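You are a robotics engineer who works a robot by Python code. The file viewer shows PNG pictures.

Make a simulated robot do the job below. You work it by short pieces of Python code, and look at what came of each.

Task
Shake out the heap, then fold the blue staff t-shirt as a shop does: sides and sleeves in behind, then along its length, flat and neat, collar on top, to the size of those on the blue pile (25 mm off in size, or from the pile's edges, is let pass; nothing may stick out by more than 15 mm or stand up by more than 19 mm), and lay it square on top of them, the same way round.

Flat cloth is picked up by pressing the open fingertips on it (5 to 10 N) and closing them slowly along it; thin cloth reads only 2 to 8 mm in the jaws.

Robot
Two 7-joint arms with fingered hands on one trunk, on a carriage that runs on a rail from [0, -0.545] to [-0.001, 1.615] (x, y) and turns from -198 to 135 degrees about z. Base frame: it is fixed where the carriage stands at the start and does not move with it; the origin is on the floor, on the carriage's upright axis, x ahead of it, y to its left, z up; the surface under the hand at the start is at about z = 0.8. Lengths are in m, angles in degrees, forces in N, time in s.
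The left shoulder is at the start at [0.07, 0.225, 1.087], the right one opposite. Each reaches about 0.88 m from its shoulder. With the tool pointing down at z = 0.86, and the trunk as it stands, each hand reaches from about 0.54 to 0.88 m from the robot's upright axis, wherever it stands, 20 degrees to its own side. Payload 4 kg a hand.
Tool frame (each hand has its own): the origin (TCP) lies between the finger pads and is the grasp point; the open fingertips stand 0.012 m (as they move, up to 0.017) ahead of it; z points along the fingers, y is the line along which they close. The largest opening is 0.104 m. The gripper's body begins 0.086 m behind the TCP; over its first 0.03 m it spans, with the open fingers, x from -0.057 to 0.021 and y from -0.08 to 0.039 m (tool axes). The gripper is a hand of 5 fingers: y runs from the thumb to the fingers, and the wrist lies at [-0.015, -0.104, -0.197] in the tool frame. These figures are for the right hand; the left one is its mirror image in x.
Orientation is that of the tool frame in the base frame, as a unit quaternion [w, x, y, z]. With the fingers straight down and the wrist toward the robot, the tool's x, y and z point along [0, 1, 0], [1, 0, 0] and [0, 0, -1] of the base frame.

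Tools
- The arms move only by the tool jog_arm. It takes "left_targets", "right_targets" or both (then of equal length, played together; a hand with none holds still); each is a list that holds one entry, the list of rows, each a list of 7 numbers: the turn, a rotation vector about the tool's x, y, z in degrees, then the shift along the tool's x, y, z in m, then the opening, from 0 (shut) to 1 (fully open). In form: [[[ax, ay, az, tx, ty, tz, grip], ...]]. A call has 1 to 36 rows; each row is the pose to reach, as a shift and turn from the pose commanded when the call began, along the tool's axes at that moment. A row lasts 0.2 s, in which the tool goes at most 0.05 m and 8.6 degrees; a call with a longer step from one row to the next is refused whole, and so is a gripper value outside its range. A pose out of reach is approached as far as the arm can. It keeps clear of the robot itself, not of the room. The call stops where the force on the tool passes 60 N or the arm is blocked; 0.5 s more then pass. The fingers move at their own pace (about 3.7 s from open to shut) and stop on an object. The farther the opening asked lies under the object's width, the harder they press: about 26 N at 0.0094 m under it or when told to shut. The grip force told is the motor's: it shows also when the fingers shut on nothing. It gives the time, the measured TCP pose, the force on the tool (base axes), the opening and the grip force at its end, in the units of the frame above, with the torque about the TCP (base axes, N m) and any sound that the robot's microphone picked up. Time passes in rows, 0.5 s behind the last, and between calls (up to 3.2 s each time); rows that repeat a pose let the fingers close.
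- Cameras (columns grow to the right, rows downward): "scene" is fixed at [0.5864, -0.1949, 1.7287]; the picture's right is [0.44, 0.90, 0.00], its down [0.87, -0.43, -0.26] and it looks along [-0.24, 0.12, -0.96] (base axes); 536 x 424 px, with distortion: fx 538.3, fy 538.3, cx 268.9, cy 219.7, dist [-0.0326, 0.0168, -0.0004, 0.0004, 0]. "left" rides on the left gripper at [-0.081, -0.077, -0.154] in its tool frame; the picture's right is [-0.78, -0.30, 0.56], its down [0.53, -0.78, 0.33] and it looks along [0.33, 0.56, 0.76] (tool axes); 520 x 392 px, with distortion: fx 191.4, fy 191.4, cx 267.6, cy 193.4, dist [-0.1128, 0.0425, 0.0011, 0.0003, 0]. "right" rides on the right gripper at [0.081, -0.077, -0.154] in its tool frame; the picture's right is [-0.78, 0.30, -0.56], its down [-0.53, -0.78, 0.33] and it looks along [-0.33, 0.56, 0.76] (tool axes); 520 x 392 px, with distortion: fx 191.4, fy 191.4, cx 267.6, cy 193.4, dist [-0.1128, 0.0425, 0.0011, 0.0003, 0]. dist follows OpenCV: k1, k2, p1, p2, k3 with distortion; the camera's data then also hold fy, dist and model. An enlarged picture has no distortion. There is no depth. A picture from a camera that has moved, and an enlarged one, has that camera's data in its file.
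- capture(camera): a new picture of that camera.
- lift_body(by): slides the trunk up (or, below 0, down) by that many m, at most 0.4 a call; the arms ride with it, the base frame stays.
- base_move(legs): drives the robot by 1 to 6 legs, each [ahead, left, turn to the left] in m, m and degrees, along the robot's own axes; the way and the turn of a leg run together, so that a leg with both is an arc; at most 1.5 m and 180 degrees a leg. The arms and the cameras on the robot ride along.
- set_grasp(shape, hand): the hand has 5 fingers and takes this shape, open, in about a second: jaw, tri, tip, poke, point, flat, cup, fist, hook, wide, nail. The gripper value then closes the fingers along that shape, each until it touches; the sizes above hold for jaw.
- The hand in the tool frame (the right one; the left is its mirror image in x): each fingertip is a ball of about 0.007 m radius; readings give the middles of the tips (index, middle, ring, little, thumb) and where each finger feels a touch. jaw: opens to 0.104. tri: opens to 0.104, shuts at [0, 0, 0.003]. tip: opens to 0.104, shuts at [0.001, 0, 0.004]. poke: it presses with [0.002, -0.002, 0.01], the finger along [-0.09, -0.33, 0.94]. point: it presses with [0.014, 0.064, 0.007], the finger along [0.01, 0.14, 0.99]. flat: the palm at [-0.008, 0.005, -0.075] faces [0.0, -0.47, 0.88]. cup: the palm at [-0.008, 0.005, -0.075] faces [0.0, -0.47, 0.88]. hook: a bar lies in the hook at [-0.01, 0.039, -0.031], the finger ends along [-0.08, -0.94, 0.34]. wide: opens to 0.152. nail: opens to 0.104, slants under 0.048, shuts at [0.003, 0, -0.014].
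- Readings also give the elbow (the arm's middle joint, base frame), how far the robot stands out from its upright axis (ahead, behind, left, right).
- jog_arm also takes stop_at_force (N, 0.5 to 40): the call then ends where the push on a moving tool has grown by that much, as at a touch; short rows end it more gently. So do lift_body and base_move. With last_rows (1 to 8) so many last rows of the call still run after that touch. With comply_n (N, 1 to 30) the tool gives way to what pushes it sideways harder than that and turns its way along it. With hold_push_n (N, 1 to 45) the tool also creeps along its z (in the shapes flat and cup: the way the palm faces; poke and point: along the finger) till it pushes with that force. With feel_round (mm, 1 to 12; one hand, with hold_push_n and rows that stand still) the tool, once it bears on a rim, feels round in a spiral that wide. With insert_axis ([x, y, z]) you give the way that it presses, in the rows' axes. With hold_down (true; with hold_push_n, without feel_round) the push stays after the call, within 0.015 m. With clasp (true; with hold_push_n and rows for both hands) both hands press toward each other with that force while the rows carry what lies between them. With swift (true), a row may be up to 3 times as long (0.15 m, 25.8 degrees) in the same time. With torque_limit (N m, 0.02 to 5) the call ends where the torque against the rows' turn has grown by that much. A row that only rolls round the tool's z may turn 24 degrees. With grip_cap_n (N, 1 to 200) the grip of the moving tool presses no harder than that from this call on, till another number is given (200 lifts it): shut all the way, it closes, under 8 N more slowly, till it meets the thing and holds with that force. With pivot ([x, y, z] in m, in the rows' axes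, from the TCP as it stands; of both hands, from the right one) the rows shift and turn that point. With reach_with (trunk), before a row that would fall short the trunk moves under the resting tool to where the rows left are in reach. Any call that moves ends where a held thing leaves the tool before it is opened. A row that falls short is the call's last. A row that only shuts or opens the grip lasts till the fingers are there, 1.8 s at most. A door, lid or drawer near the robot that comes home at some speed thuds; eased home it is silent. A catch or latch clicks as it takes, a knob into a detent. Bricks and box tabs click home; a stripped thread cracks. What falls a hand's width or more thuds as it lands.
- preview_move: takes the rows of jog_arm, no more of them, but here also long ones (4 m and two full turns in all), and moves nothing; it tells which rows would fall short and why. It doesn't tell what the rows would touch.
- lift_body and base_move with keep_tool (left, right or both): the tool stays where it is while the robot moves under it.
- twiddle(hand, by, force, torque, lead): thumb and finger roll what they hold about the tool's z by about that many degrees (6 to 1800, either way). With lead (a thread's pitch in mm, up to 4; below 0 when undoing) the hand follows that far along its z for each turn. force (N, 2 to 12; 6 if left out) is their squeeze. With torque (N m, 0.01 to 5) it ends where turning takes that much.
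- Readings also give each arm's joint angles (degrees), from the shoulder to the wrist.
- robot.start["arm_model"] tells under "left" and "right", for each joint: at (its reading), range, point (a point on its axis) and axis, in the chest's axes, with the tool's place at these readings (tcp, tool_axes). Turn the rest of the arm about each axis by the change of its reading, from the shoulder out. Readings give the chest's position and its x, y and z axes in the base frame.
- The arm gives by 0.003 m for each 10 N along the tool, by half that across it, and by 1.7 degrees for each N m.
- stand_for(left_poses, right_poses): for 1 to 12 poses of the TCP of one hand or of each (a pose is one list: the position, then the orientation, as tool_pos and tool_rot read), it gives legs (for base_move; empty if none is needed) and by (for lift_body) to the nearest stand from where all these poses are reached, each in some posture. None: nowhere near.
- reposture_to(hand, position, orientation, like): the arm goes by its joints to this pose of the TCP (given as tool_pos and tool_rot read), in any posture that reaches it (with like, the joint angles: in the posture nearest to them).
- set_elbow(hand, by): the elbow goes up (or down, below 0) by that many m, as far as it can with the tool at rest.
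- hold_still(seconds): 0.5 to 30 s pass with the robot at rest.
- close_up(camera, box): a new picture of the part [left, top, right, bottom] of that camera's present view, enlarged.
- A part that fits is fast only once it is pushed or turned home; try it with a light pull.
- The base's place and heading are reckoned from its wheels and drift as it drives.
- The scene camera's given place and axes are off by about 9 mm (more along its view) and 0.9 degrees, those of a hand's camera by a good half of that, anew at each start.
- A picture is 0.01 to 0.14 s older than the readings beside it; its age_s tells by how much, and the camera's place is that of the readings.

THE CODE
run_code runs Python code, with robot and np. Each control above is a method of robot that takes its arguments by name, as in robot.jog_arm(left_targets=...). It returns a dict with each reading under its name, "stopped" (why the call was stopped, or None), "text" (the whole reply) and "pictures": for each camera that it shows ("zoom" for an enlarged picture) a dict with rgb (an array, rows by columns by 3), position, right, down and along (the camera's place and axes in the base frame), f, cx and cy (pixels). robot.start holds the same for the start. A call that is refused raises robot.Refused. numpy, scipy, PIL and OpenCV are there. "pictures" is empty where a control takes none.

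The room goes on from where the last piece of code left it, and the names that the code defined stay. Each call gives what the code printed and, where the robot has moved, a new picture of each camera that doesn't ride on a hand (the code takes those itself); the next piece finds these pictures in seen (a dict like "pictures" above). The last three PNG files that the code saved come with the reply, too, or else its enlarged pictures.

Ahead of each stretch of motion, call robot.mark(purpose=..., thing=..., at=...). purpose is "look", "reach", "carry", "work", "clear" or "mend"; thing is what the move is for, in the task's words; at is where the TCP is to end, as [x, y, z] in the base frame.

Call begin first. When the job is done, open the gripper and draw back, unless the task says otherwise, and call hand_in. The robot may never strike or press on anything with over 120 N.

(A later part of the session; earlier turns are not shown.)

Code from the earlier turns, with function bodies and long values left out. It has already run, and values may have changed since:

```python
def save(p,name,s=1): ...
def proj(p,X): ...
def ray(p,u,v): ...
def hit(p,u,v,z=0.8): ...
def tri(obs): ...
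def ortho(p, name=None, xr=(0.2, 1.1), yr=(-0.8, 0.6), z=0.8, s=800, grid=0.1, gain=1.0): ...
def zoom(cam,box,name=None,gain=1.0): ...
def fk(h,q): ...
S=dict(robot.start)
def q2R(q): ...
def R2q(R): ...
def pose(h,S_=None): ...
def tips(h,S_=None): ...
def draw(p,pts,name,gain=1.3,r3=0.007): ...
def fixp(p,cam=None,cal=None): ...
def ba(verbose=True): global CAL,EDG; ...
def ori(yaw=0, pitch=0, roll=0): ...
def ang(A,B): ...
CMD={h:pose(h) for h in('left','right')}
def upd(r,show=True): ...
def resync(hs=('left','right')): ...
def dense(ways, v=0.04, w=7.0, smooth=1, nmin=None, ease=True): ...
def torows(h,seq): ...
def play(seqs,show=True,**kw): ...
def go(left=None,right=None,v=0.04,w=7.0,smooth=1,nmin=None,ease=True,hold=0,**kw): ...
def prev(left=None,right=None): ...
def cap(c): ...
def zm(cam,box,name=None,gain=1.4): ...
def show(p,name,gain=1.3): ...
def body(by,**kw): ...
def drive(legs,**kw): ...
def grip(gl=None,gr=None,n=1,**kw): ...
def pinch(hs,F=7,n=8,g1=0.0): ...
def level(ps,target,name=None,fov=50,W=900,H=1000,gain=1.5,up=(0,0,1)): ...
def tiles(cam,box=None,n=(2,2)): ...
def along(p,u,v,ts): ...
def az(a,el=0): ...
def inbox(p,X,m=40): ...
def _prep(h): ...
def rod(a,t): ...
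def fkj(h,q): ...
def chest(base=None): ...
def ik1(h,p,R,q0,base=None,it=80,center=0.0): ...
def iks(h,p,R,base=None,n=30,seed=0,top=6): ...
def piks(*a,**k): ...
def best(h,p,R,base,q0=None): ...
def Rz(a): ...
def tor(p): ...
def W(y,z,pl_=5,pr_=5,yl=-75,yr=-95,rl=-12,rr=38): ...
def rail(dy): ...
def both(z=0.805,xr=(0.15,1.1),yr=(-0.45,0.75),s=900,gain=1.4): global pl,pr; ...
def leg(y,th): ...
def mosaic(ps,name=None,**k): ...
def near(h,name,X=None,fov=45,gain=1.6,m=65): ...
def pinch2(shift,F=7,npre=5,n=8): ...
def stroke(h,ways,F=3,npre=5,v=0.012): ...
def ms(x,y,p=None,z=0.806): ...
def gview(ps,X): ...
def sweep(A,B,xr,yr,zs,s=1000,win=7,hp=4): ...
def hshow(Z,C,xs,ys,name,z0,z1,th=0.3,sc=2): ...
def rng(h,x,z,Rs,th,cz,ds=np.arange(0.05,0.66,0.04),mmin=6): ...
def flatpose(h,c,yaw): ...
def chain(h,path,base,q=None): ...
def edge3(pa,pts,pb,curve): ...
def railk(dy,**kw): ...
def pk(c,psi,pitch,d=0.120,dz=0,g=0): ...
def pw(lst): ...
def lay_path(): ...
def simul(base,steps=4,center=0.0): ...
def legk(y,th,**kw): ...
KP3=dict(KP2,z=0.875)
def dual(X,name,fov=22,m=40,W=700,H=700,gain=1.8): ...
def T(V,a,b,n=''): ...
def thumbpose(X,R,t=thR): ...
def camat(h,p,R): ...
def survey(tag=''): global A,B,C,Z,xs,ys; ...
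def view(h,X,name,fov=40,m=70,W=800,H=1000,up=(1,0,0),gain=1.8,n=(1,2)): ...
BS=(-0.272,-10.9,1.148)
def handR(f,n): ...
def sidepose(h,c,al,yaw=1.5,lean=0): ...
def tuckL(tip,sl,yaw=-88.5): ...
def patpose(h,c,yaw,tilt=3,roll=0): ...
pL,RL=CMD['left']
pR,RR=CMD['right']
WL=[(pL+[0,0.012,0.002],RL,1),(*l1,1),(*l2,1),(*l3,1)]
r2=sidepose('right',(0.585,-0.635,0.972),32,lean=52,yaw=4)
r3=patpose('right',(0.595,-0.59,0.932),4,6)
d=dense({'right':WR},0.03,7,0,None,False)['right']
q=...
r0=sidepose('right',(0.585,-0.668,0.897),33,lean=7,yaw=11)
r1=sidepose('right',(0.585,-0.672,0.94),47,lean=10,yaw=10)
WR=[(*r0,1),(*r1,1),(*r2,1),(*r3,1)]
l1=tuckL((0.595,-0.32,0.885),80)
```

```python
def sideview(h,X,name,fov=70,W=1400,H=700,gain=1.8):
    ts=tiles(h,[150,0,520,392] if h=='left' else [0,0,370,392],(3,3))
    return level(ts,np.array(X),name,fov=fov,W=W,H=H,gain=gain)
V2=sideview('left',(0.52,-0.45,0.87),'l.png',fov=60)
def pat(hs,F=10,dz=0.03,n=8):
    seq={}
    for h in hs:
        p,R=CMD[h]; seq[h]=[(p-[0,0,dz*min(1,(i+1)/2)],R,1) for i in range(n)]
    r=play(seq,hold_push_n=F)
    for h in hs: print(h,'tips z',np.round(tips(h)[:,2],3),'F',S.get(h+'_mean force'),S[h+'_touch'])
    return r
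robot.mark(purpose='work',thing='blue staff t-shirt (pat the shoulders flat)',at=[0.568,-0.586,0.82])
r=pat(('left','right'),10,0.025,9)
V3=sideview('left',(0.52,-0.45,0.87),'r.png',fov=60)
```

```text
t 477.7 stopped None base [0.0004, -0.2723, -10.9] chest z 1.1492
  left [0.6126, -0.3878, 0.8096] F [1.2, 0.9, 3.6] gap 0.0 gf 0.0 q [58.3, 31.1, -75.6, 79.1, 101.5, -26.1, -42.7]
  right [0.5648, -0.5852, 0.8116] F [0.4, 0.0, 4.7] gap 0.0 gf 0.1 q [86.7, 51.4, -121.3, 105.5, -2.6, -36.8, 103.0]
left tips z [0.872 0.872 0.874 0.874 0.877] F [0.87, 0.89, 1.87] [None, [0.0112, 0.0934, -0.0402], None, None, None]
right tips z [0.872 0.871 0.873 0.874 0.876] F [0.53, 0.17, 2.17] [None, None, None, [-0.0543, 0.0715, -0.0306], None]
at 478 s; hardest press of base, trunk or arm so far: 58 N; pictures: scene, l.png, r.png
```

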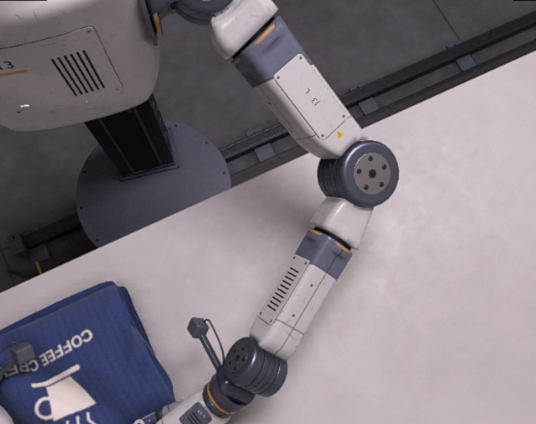

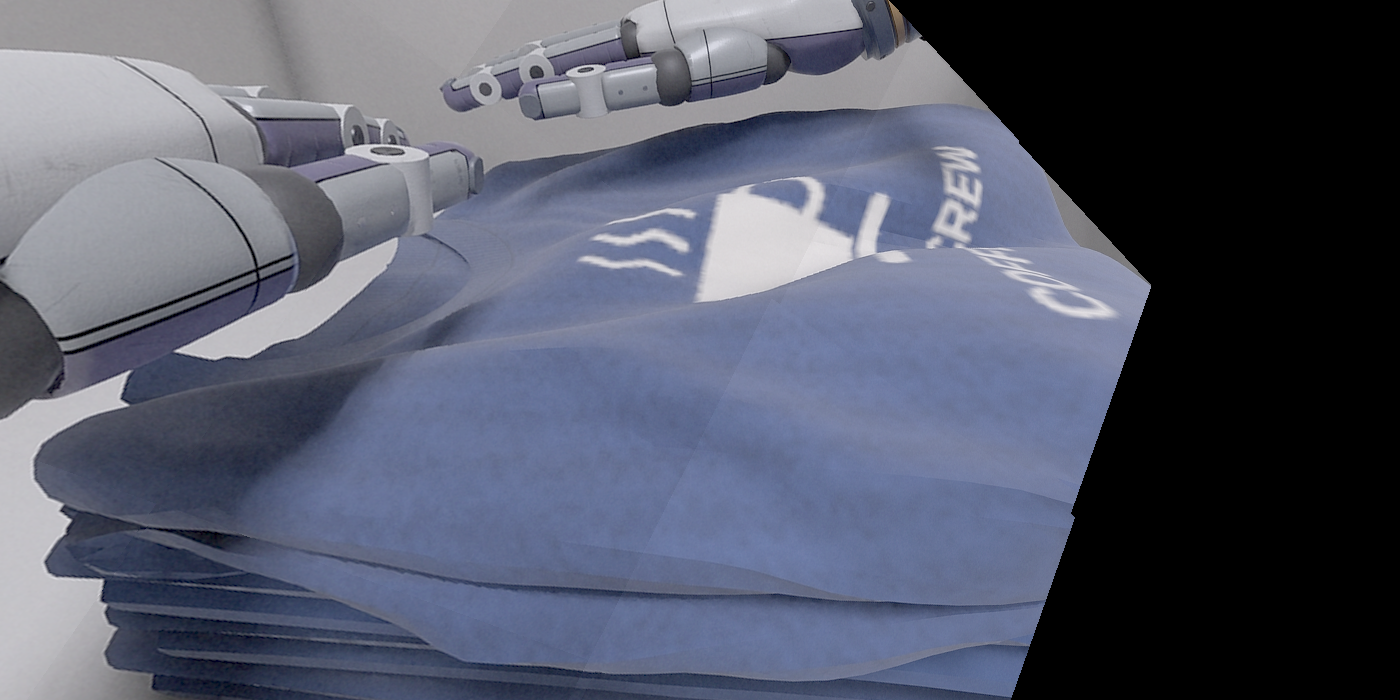

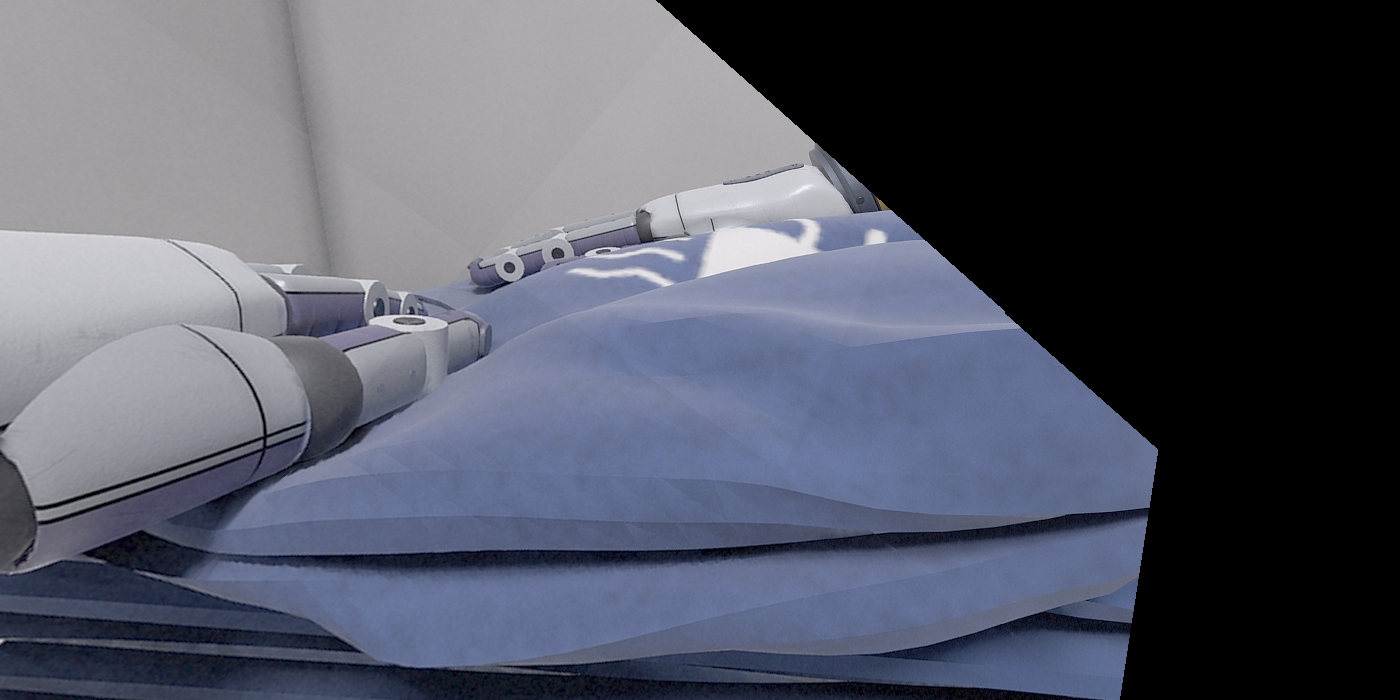

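```python
resync()
def hop(tl=None,tr=None,up=0.045):
    W={}
    for h,t in(('left',tl),('right',tr)):
        if t is None: continue
        p,R=CMD[h]; W[h]=[(p+[0,0,up],R,1),(*t,1)]
    return go(**W,v=0.028,w=5)
tl=patpose('left',(0.525,-0.435,0.925),-80,2); tr=patpose('right',(0.47,-0.59,0.935),4,3)
robot.mark(purpose='work',thing='blue staff t-shirt (pat the middle and the right fold flat)',at=[float(v) for v in tr[0]-[0,0,0.05]])
r=hop(tl,tr,0.05)
print(np.round(tips('left'),3),np.round(tips('right'),3),S['left_elbow'],S['right_elbow'])
V2=sideview('left',(0.53,-0.47,0.87),'l.png',fov=60)
V1=sideview('right',(0.53,-0.5,0.87),'r.png',fov=60)
```

```text
t 480.4 stopped None base [0.0004, -0.2723, -10.9] chest z 1.1478
  left [0.5156, -0.4136, 0.8551] F [1.0, 1.2, 0.8] gap 0.0 gf 0.0 q [63.7, 36.1, -83.6, 100.6, 78.0, -22.0, -11.9]
  right [0.446, -0.5864, 0.8649] F [0.1, 0.0, -0.2] gap 0.0 gf 0.0 q [89.0, 71.9, -121.9, 131.9, -6.8, -44.9, 96.5]
[[ 0.517 -0.49   0.919]
 [ 0.541 -0.497  0.919]
 [ 0.562 -0.484  0.921]
 [ 0.578 -0.454  0.92 ]
 [ 0.48  -0.45   0.922]] [[ 0.523 -0.569  0.929]
 [ 0.534 -0.592  0.927]
 [ 0.527 -0.614  0.928]
 [ 0.503 -0.638  0.93 ]
 [ 0.476 -0.546  0.931]] [0.401, 0.07, 1.023] [0.084, -0.838, 1.135]
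at 480 s; hardest press of base, trunk or arm so far: 58 N; pictures: scene, l.png, r.png
```

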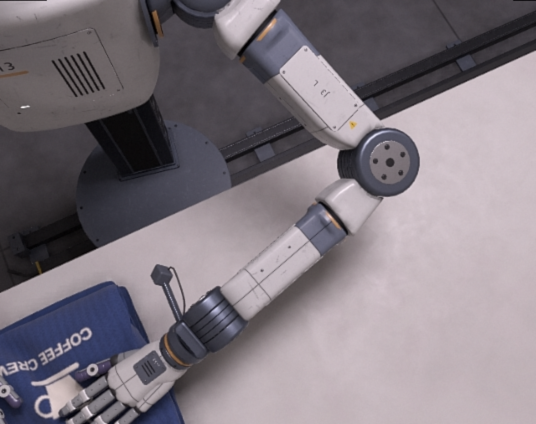

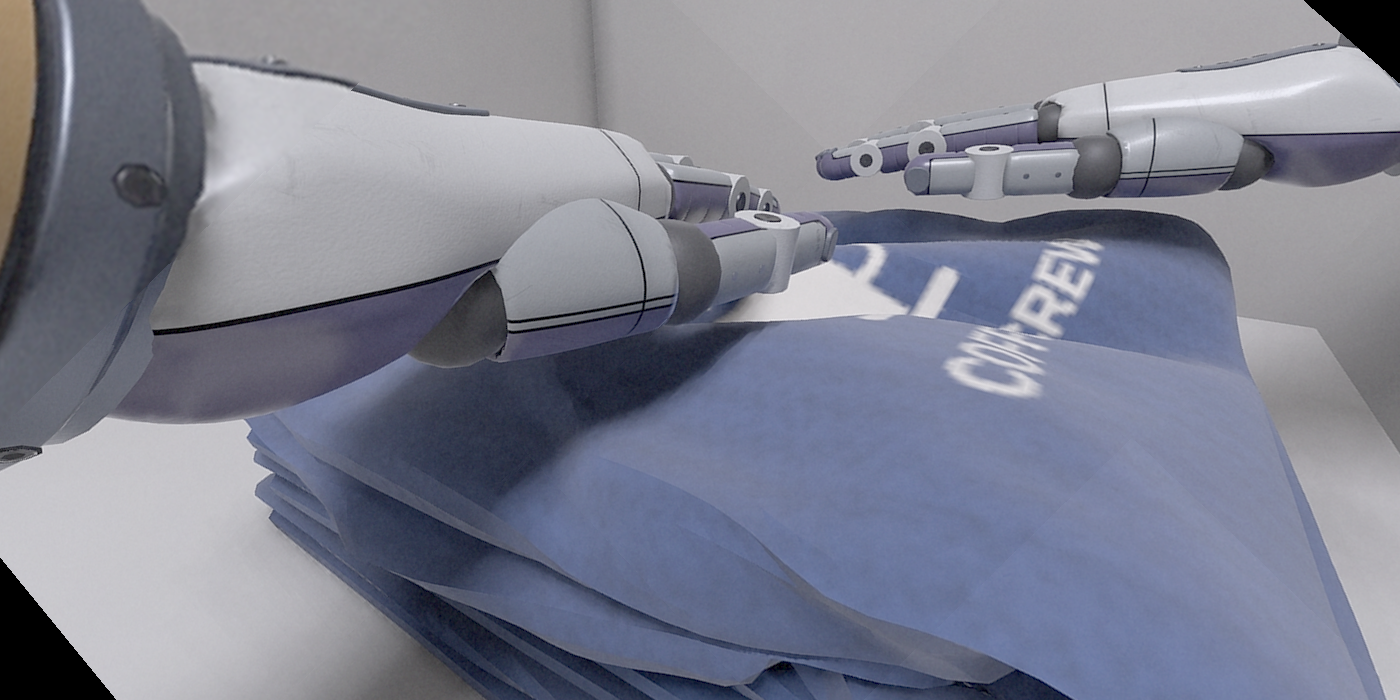

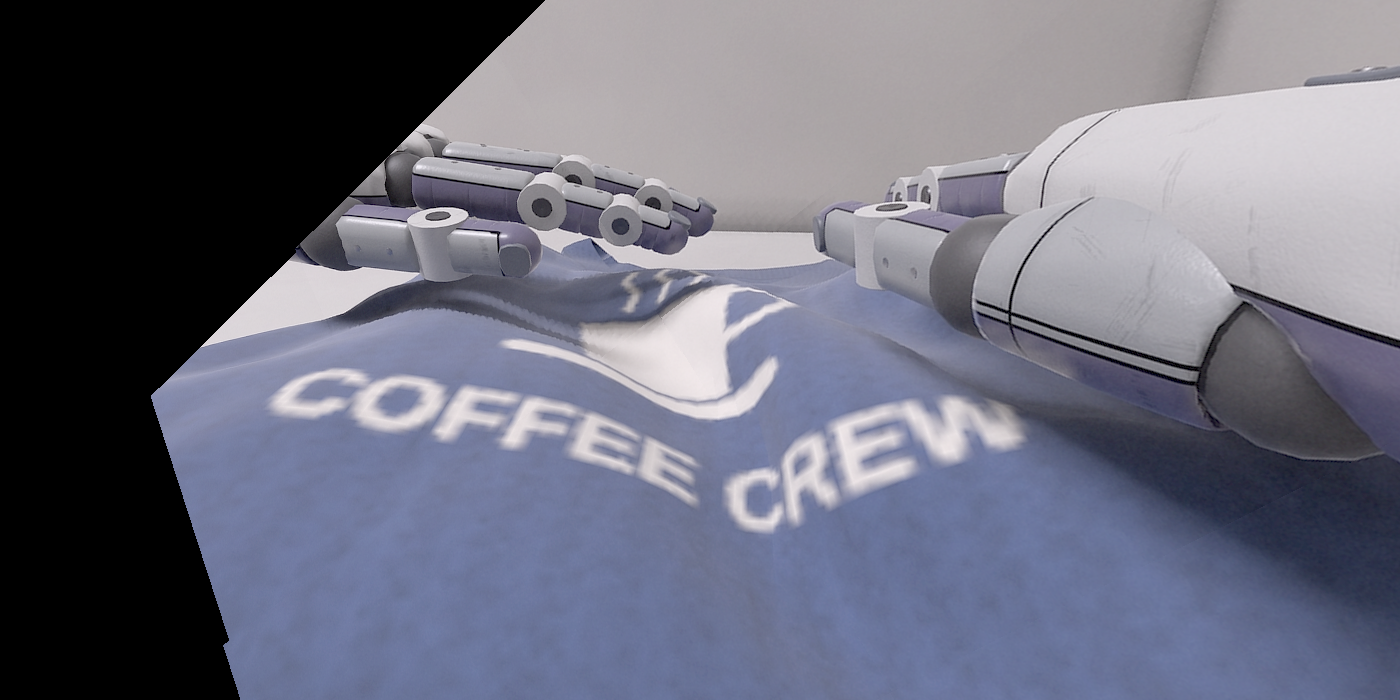

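```python
def pat(hs,F=10,n=10,z=0.884):
    seq={}
    for h in hs:
        p,R=CMD[h]; dz=max(0,tips(h)[:3,2].mean()-z); seq[h]=[(p-[0,0,dz*min(1,(i+1)/3)],R,1) for i in range(n)]
    r=play(seq,hold_push_n=F)
    for h in hs: print(h,'tips z',np.round(tips(h)[:,2],3),'F',S.get(h+'_mean force'),S[h+'_touch'])
    return r
r=pat(('left','right'),10,10,0.89)
V2=sideview('left',(0.5,-0.47,0.87),'l.png',fov=60)
V1=sideview('right',(0.5,-0.5,0.87),'r.png',fov=60)
print(S['left_elbow'],S['right_elbow'])
```

```text
t 483.0 stopped None base [0.0004, -0.2723, -10.9] chest z 1.1479
  left [0.5153, -0.4132, 0.8111] F [1.1, -0.3, 7.5] gap 0.0 gf 0.0 q [59.7, 34.6, -85.1, 96.1, 81.9, -17.9, -20.2]
  right [0.4454, -0.5857, 0.8134] F [0.9, -0.1, 9.0] gap 0.0959 gf 0.1 q [78.3, 68.3, -120.1, 126.2, -19.4, -45.5, 105.0]
left tips z [0.875 0.876 0.877 0.878 0.878] F [0.31, 0.44, 5.45] [None, [0.0112, 0.0934, -0.0402], None, None, None]
right tips z [0.877 0.876 0.877 0.878 0.88 ] F [0.86, 0.26, 7.54] [None, None, None, [-0.0543, 0.0715, -0.0306], None]
[0.394, 0.064, 1.002] [0.101, -0.833, 1.109]
at 487 s; hardest press of base, trunk or arm so far: 58 N; pictures: scene, l.png, r.png
```

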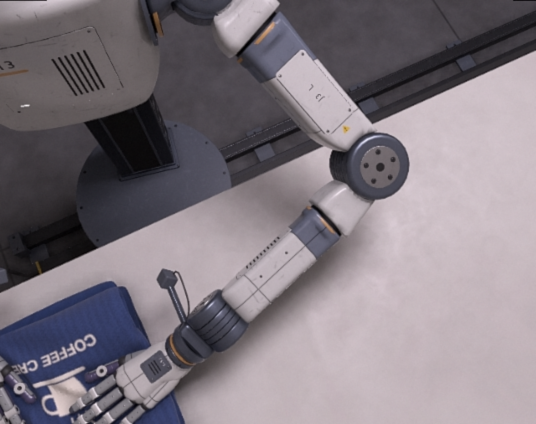

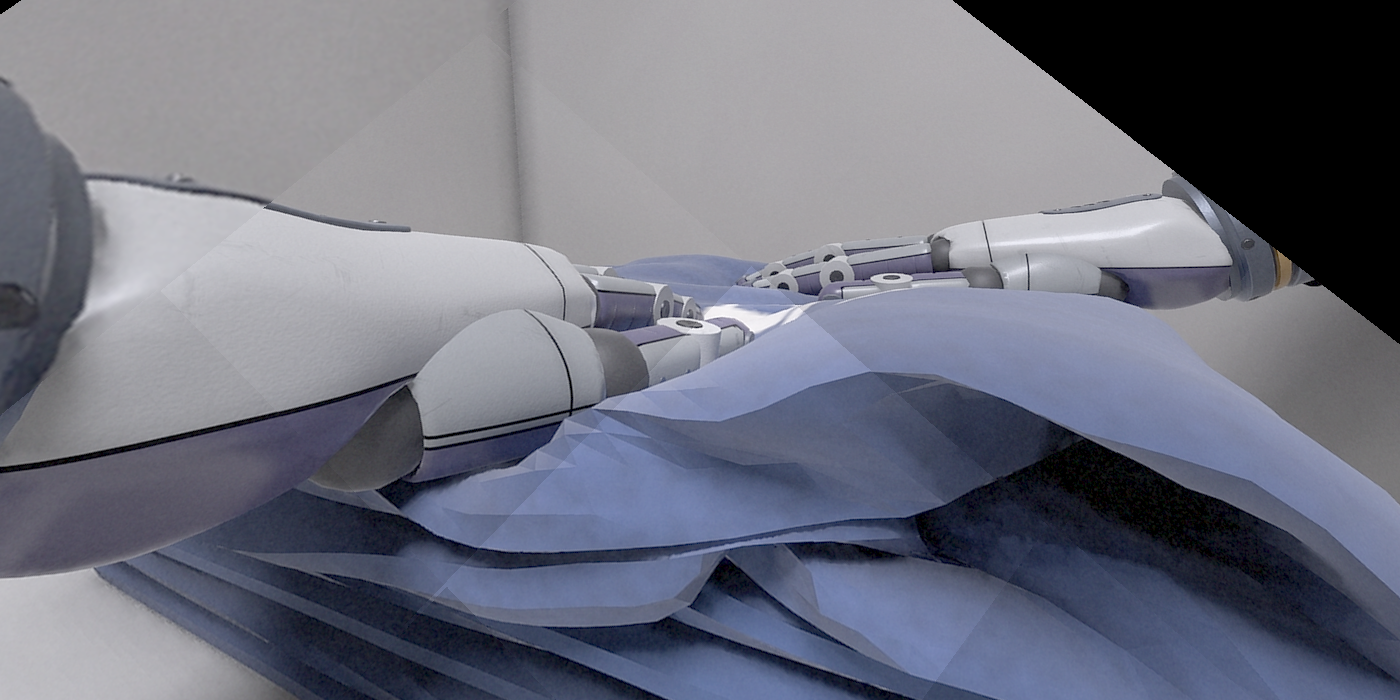

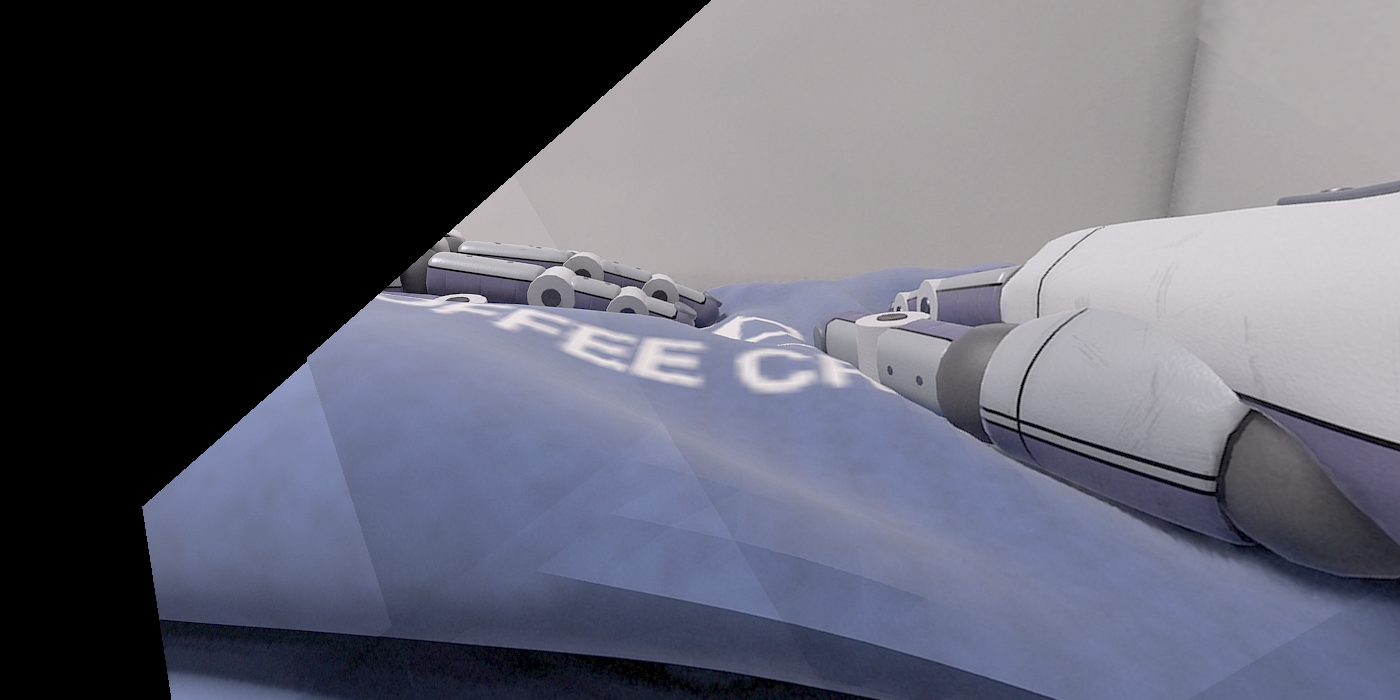

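```python
resync()
tl=patpose('left',(0.402,-0.435,0.928),-85,2)
robot.mark(purpose='work',thing='blue staff t-shirt (pat the fold flat)',at=[float(v) for v in tl[0]-[0,0,0.05]])
r=hop(tl,None,0.052)
V1=sideview('right',(0.45,-0.45,0.87),'r.png',fov=60)
r=pat(('left',),10,10,0.888)
V2=sideview('left',(0.45,-0.47,0.87),'l.png',fov=60)
print(S['left_elbow'],S['right_elbow'])
```

```text
t 489.5 stopped None base [0.0004, -0.2723, -10.9] chest z 1.1492
  left [0.3938, -0.4122, 0.8565] F [0.9, 1.0, 0.9] gap 0.0 gf 0.0 q [53.8, 38.4, -79.9, 119.5, 52.7, -29.7, 7.7]
  right [0.4456, -0.5854, 0.813] F [0.4, 0.1, 8.6] gap 0.0959 gf 0.1 q [78.0, 68.2, -120.1, 126.0, -19.8, -45.6, 105.3]
t 492.2 stopped None base [0.0004, -0.2723, -10.9] chest z 1.1493
  left [0.3934, -0.4121, 0.8083] F [0.2, 1.0, 7.6] gap 0.0 gf 0.1 q [49.5, 37.7, -82.6, 114.5, 50.4, -23.7, 3.6]
  right [0.4452, -0.5852, 0.8131] F [1.3, 0.6, 7.9] gap 0.0 gf 0.2 q [78.0, 68.1, -120.1, 126.0, -19.8, -45.6, 105.3]
left tips z [0.872 0.872 0.874 0.875 0.876] F [0.45, 1.04, 5.22] [None, [0.0112, 0.0934, -0.0402], None, None, None]
[0.361, 0.086, 0.969] [0.102, -0.833, 1.11]
at 492 s; hardest press of base, trunk or arm so far: 58 N; pictures: scene, r.png, l.png
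```

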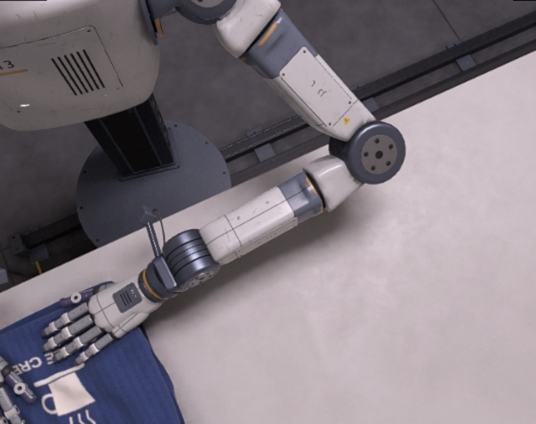

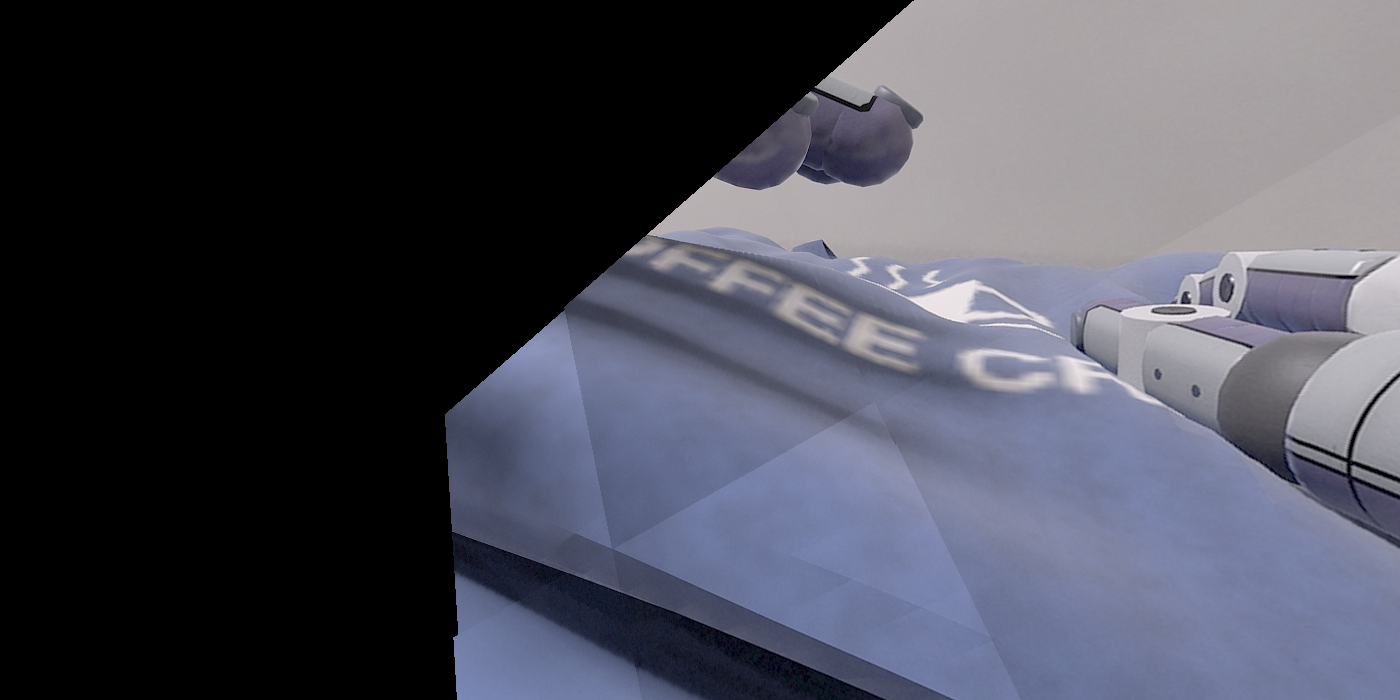

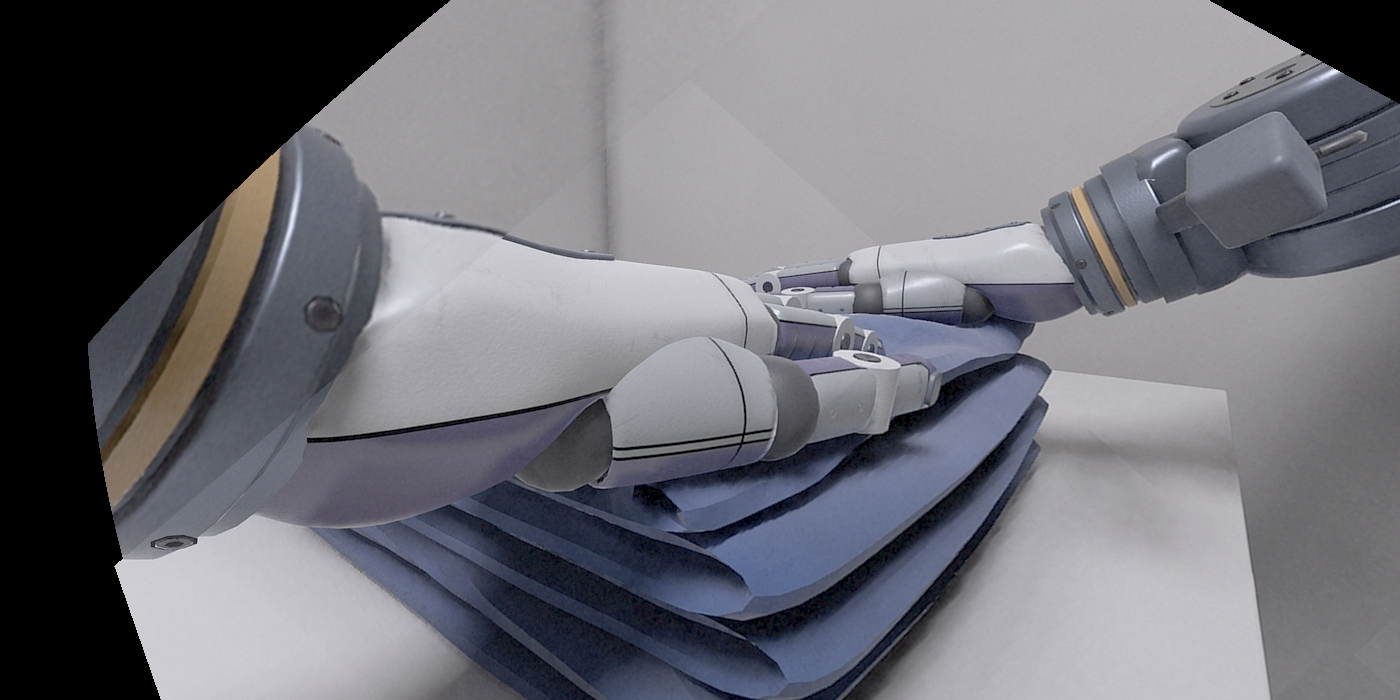

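```python
resync()
pL,RL=CMD['left']; pR,RR=CMD['right']
robot.mark(purpose='clear',thing='blue staff t-shirt (hands off the fold)',at=[float(v) for v in pR+[0,0,0.07]])
r=go(left=[(pL+[0,0,0.07],RL,1)],right=[(pR+[0,0,0.07],RR,1)],v=0.018)
V2=sideview('left',(0.45,-0.47,0.87),'l.png',fov=60)
V1=sideview('right',(0.5,-0.5,0.87),'r.png',fov=60)
sc=tiles('scene',[0,260,200,424],(2,2)); mosaic(sc,'m.png',**KP3);
```

```text
t 494.2 stopped None base [0.0004, -0.2723, -10.9] chest z 1.1492
  left [0.3945, -0.4121, 0.8738] F [0.8, 1.1, 0.8] gap 0.0 gf 0.0 q [55.1, 38.6, -78.5, 121.0, 54.1, -31.7, 8.4]
  right [0.4456, -0.5857, 0.8785] F [-0.1, 0.1, -0.2] gap 0.0 gf 0.1 q [87.5, 73.2, -117.8, 133.1, -2.9, -44.9, 92.7]
at 494 s; hardest press of base, trunk or arm so far: 58 N; pictures: scene, l.png, r.png, m.png
```

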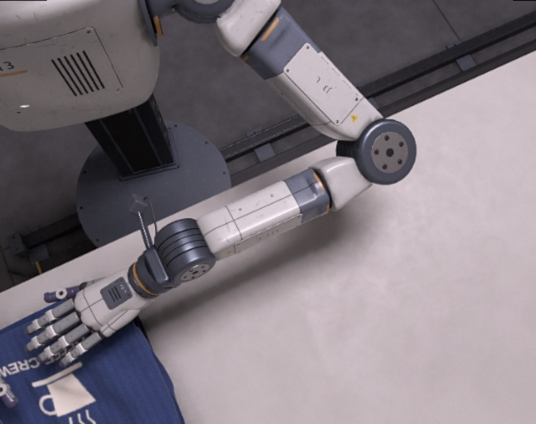

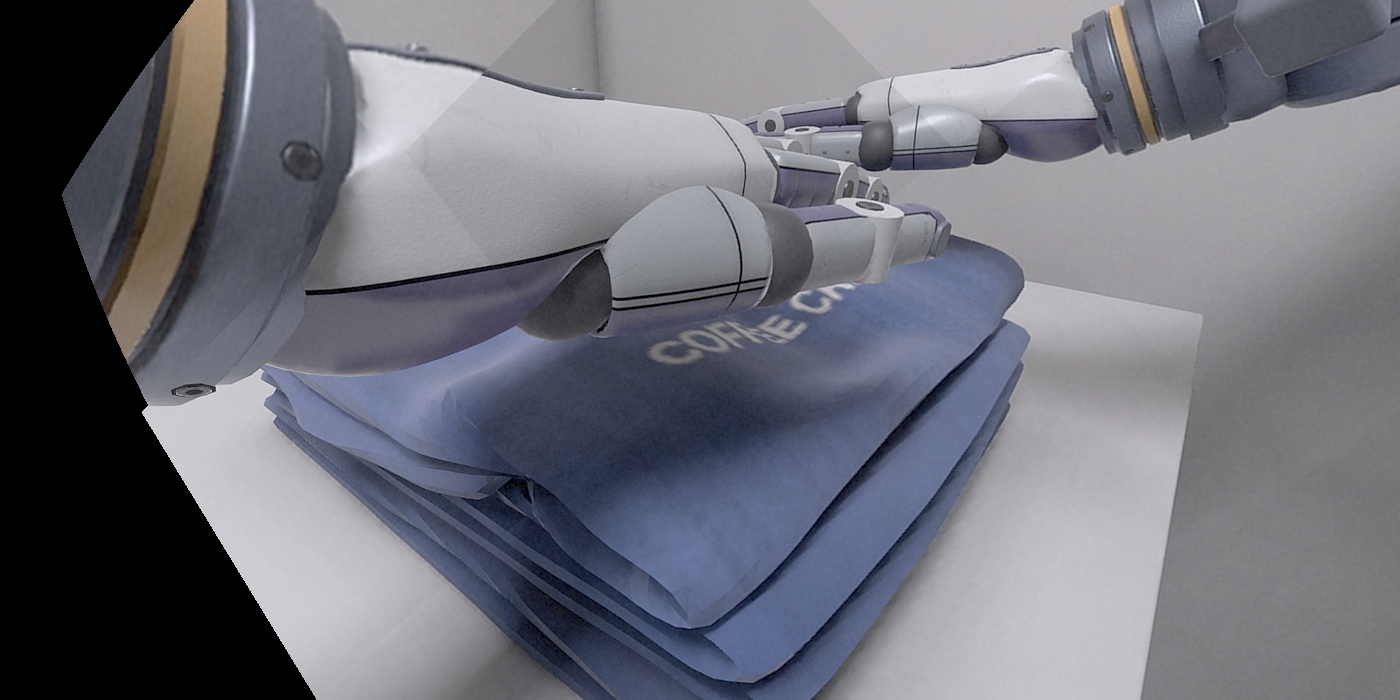

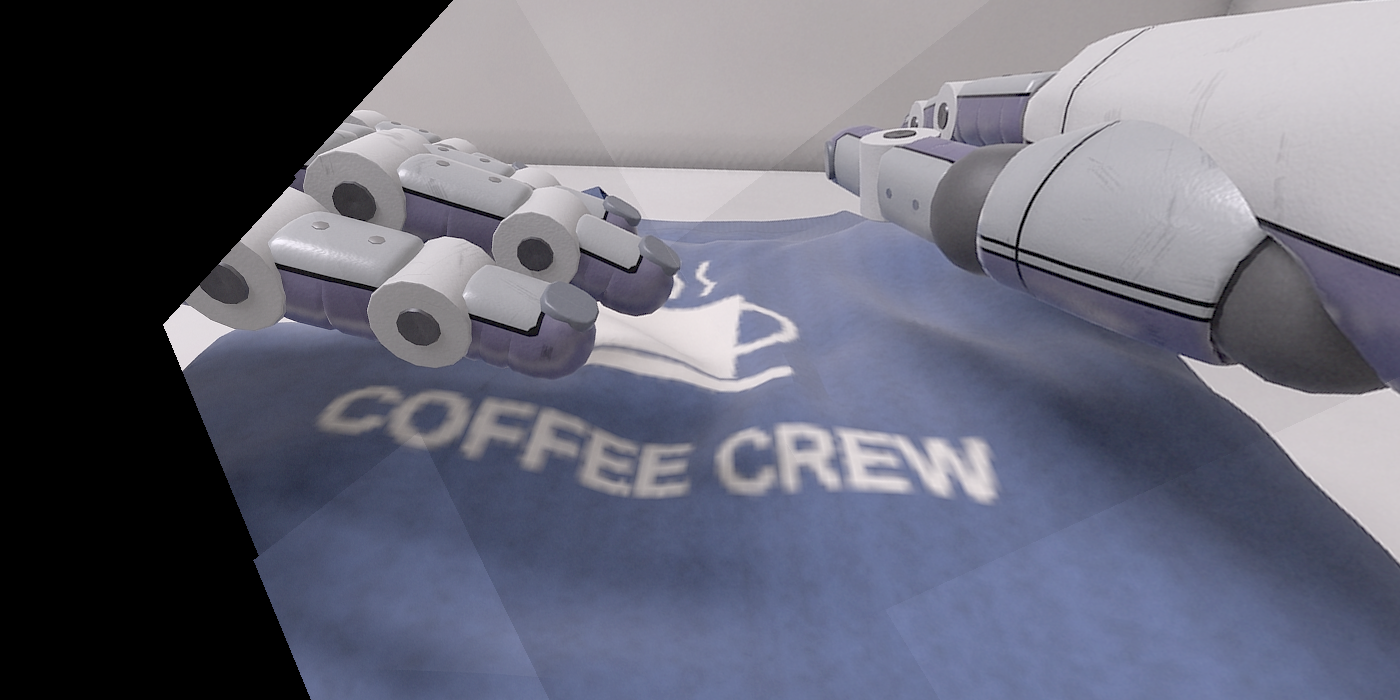

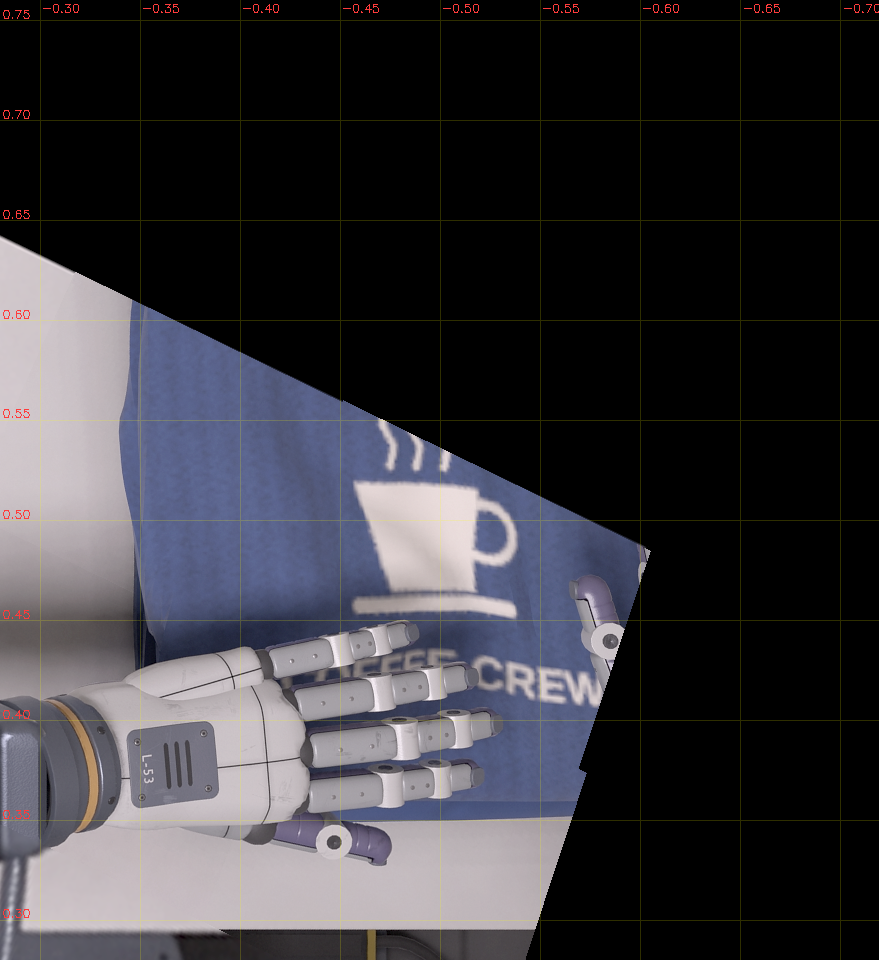

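```python
tl=patpose('left',(0.388,-0.585,0.935),-87,5)
RRs=ori(3,-22); pRs=np.array([0.44,-0.63,1.09])
WR=[(np.array([0.45,-0.605,0.98]),ori(3,5),1),(pRs,RRs,1)]; pL,RL=CMD['left']
WL=[(pL+[0,-0.02,0.002],RL,1),(*tl,1)]
prev(left=WL,right=WR)
robot.mark(purpose='work',thing='blue staff t-shirt (crease the right end of the fold)',at=[float(v) for v in tl[0]-[0,0,0.06]])
r=go(left=WL,right=WR,v=0.035,w=6)
print(np.round(tips('left'),3),S['left_elbow'],S['right_elbow'])
V1=view('right',(0.42,-0.58,0.875),'r.png',fov=45,m=100,W=1000,H=1000)
```

```text
every row is in reach
left fingertips at the last pose, as now bent (base frame): [[0.375, -0.64, 0.922], [0.398, -0.65, 0.92], [0.42, -0.639, 0.922], [0.441, -0.612, 0.925], [0.344, -0.597, 0.928]]
right fingertips at the last pose, as now bent (base frame): [[0.54, -0.614, 1.072], [0.541, -0.637, 1.059], [0.543, -0.659, 1.071], [0.53, -0.682, 1.09], [0.51, -0.587, 1.108]]
t 496.7 stopped None base [0.0004, -0.2723, -10.9] chest z 1.149
  left [0.3822, -0.5598, 0.8622] F [0.9, 1.1, 1.0] gap 0.0 gf 0.0 q [56.8, 11.3, -79.5, 100.9, 47.6, -39.7, 12.9]
  right [0.4433, -0.6303, 1.086] F [0.0, 0.4, -0.5] gap 0.0 gf 0.0 q [128.7, 54.5, -113.9, 100.8, 105.9, -81.8, 28.5]
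[[ 0.375 -0.64   0.922]
 [ 0.398 -0.649  0.921]
 [ 0.42  -0.639  0.922]
 [ 0.441 -0.611  0.925]
 [ 0.343 -0.597  0.926]] [0.4, -0.069, 0.968] [0.142, -0.797, 1.275]
at 497 s; hardest press of base, trunk or arm so far: 58 N; pictures: scene, r.png
```

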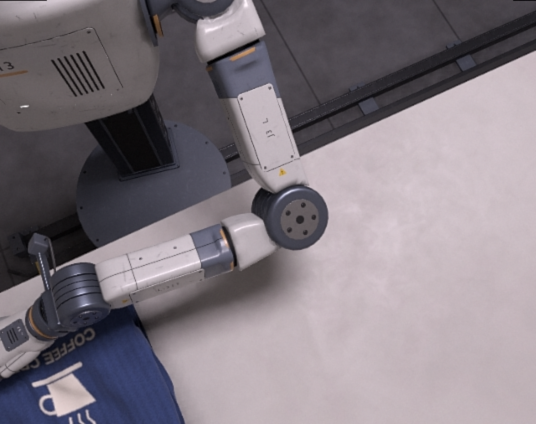

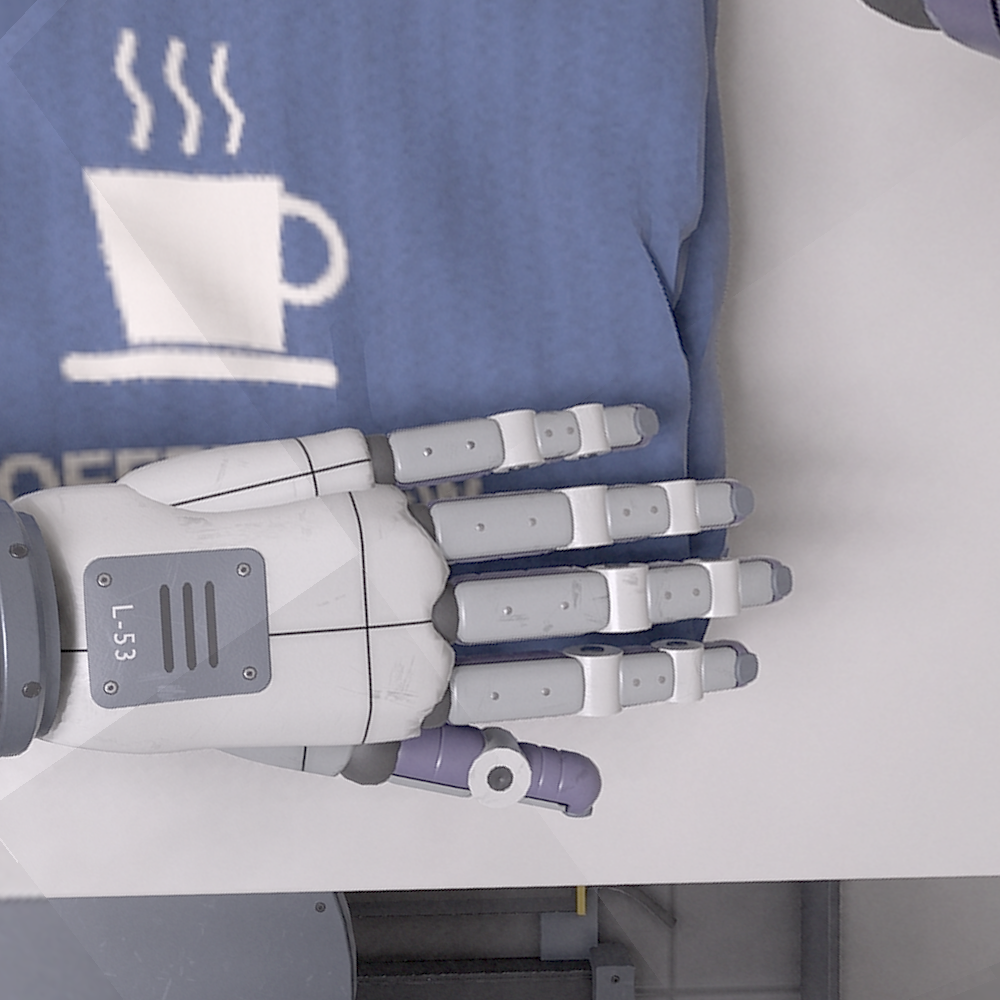

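```python
p,R=CMD['left']; CMD['left']=(p,R)
dz=tips('left')[:3,2].mean()-0.882
seq={'left':[(p+np.array([-0.007,0.005,-dz])*min(1,(i+1)/3),R,1) for i in range(12)]}
r=play(seq,hold_push_n=12)
print(np.round(tips('left'),3),S.get('left_mean force'))
V1=view('right',(0.42,-0.58,0.875),'r.png',fov=45,m=100,W=1000,H=1000)
V2=sideview('left',(0.42,-0.56,0.87),'l.png',fov=60)
```

```text
t 499.5 stopped None base [0.0004, -0.2723, -10.9] chest z 1.1491
  left [0.3753, -0.5542, 0.811] F [2.2, -1.5, 12.2] gap 0.0 gf 0.0 q [50.8, 12.6, -81.6, 98.5, 42.4, -33.4, 10.5]
  right [0.4425, -0.6302, 1.0859] F [0.3, 0.3, -0.4] gap 0.0 gf 0.0 q [128.7, 54.6, -114.0, 100.9, 105.8, -81.8, 28.5]
[[ 0.367 -0.633  0.871]
 [ 0.391 -0.643  0.872]
 [ 0.412 -0.632  0.874]
 [ 0.432 -0.606  0.876]
 [ 0.335 -0.589  0.875]] [1.9, -0.93, 9.15]
at 500 s; hardest press of base, trunk or arm so far: 58 N; pictures: scene, r.png, l.png
```

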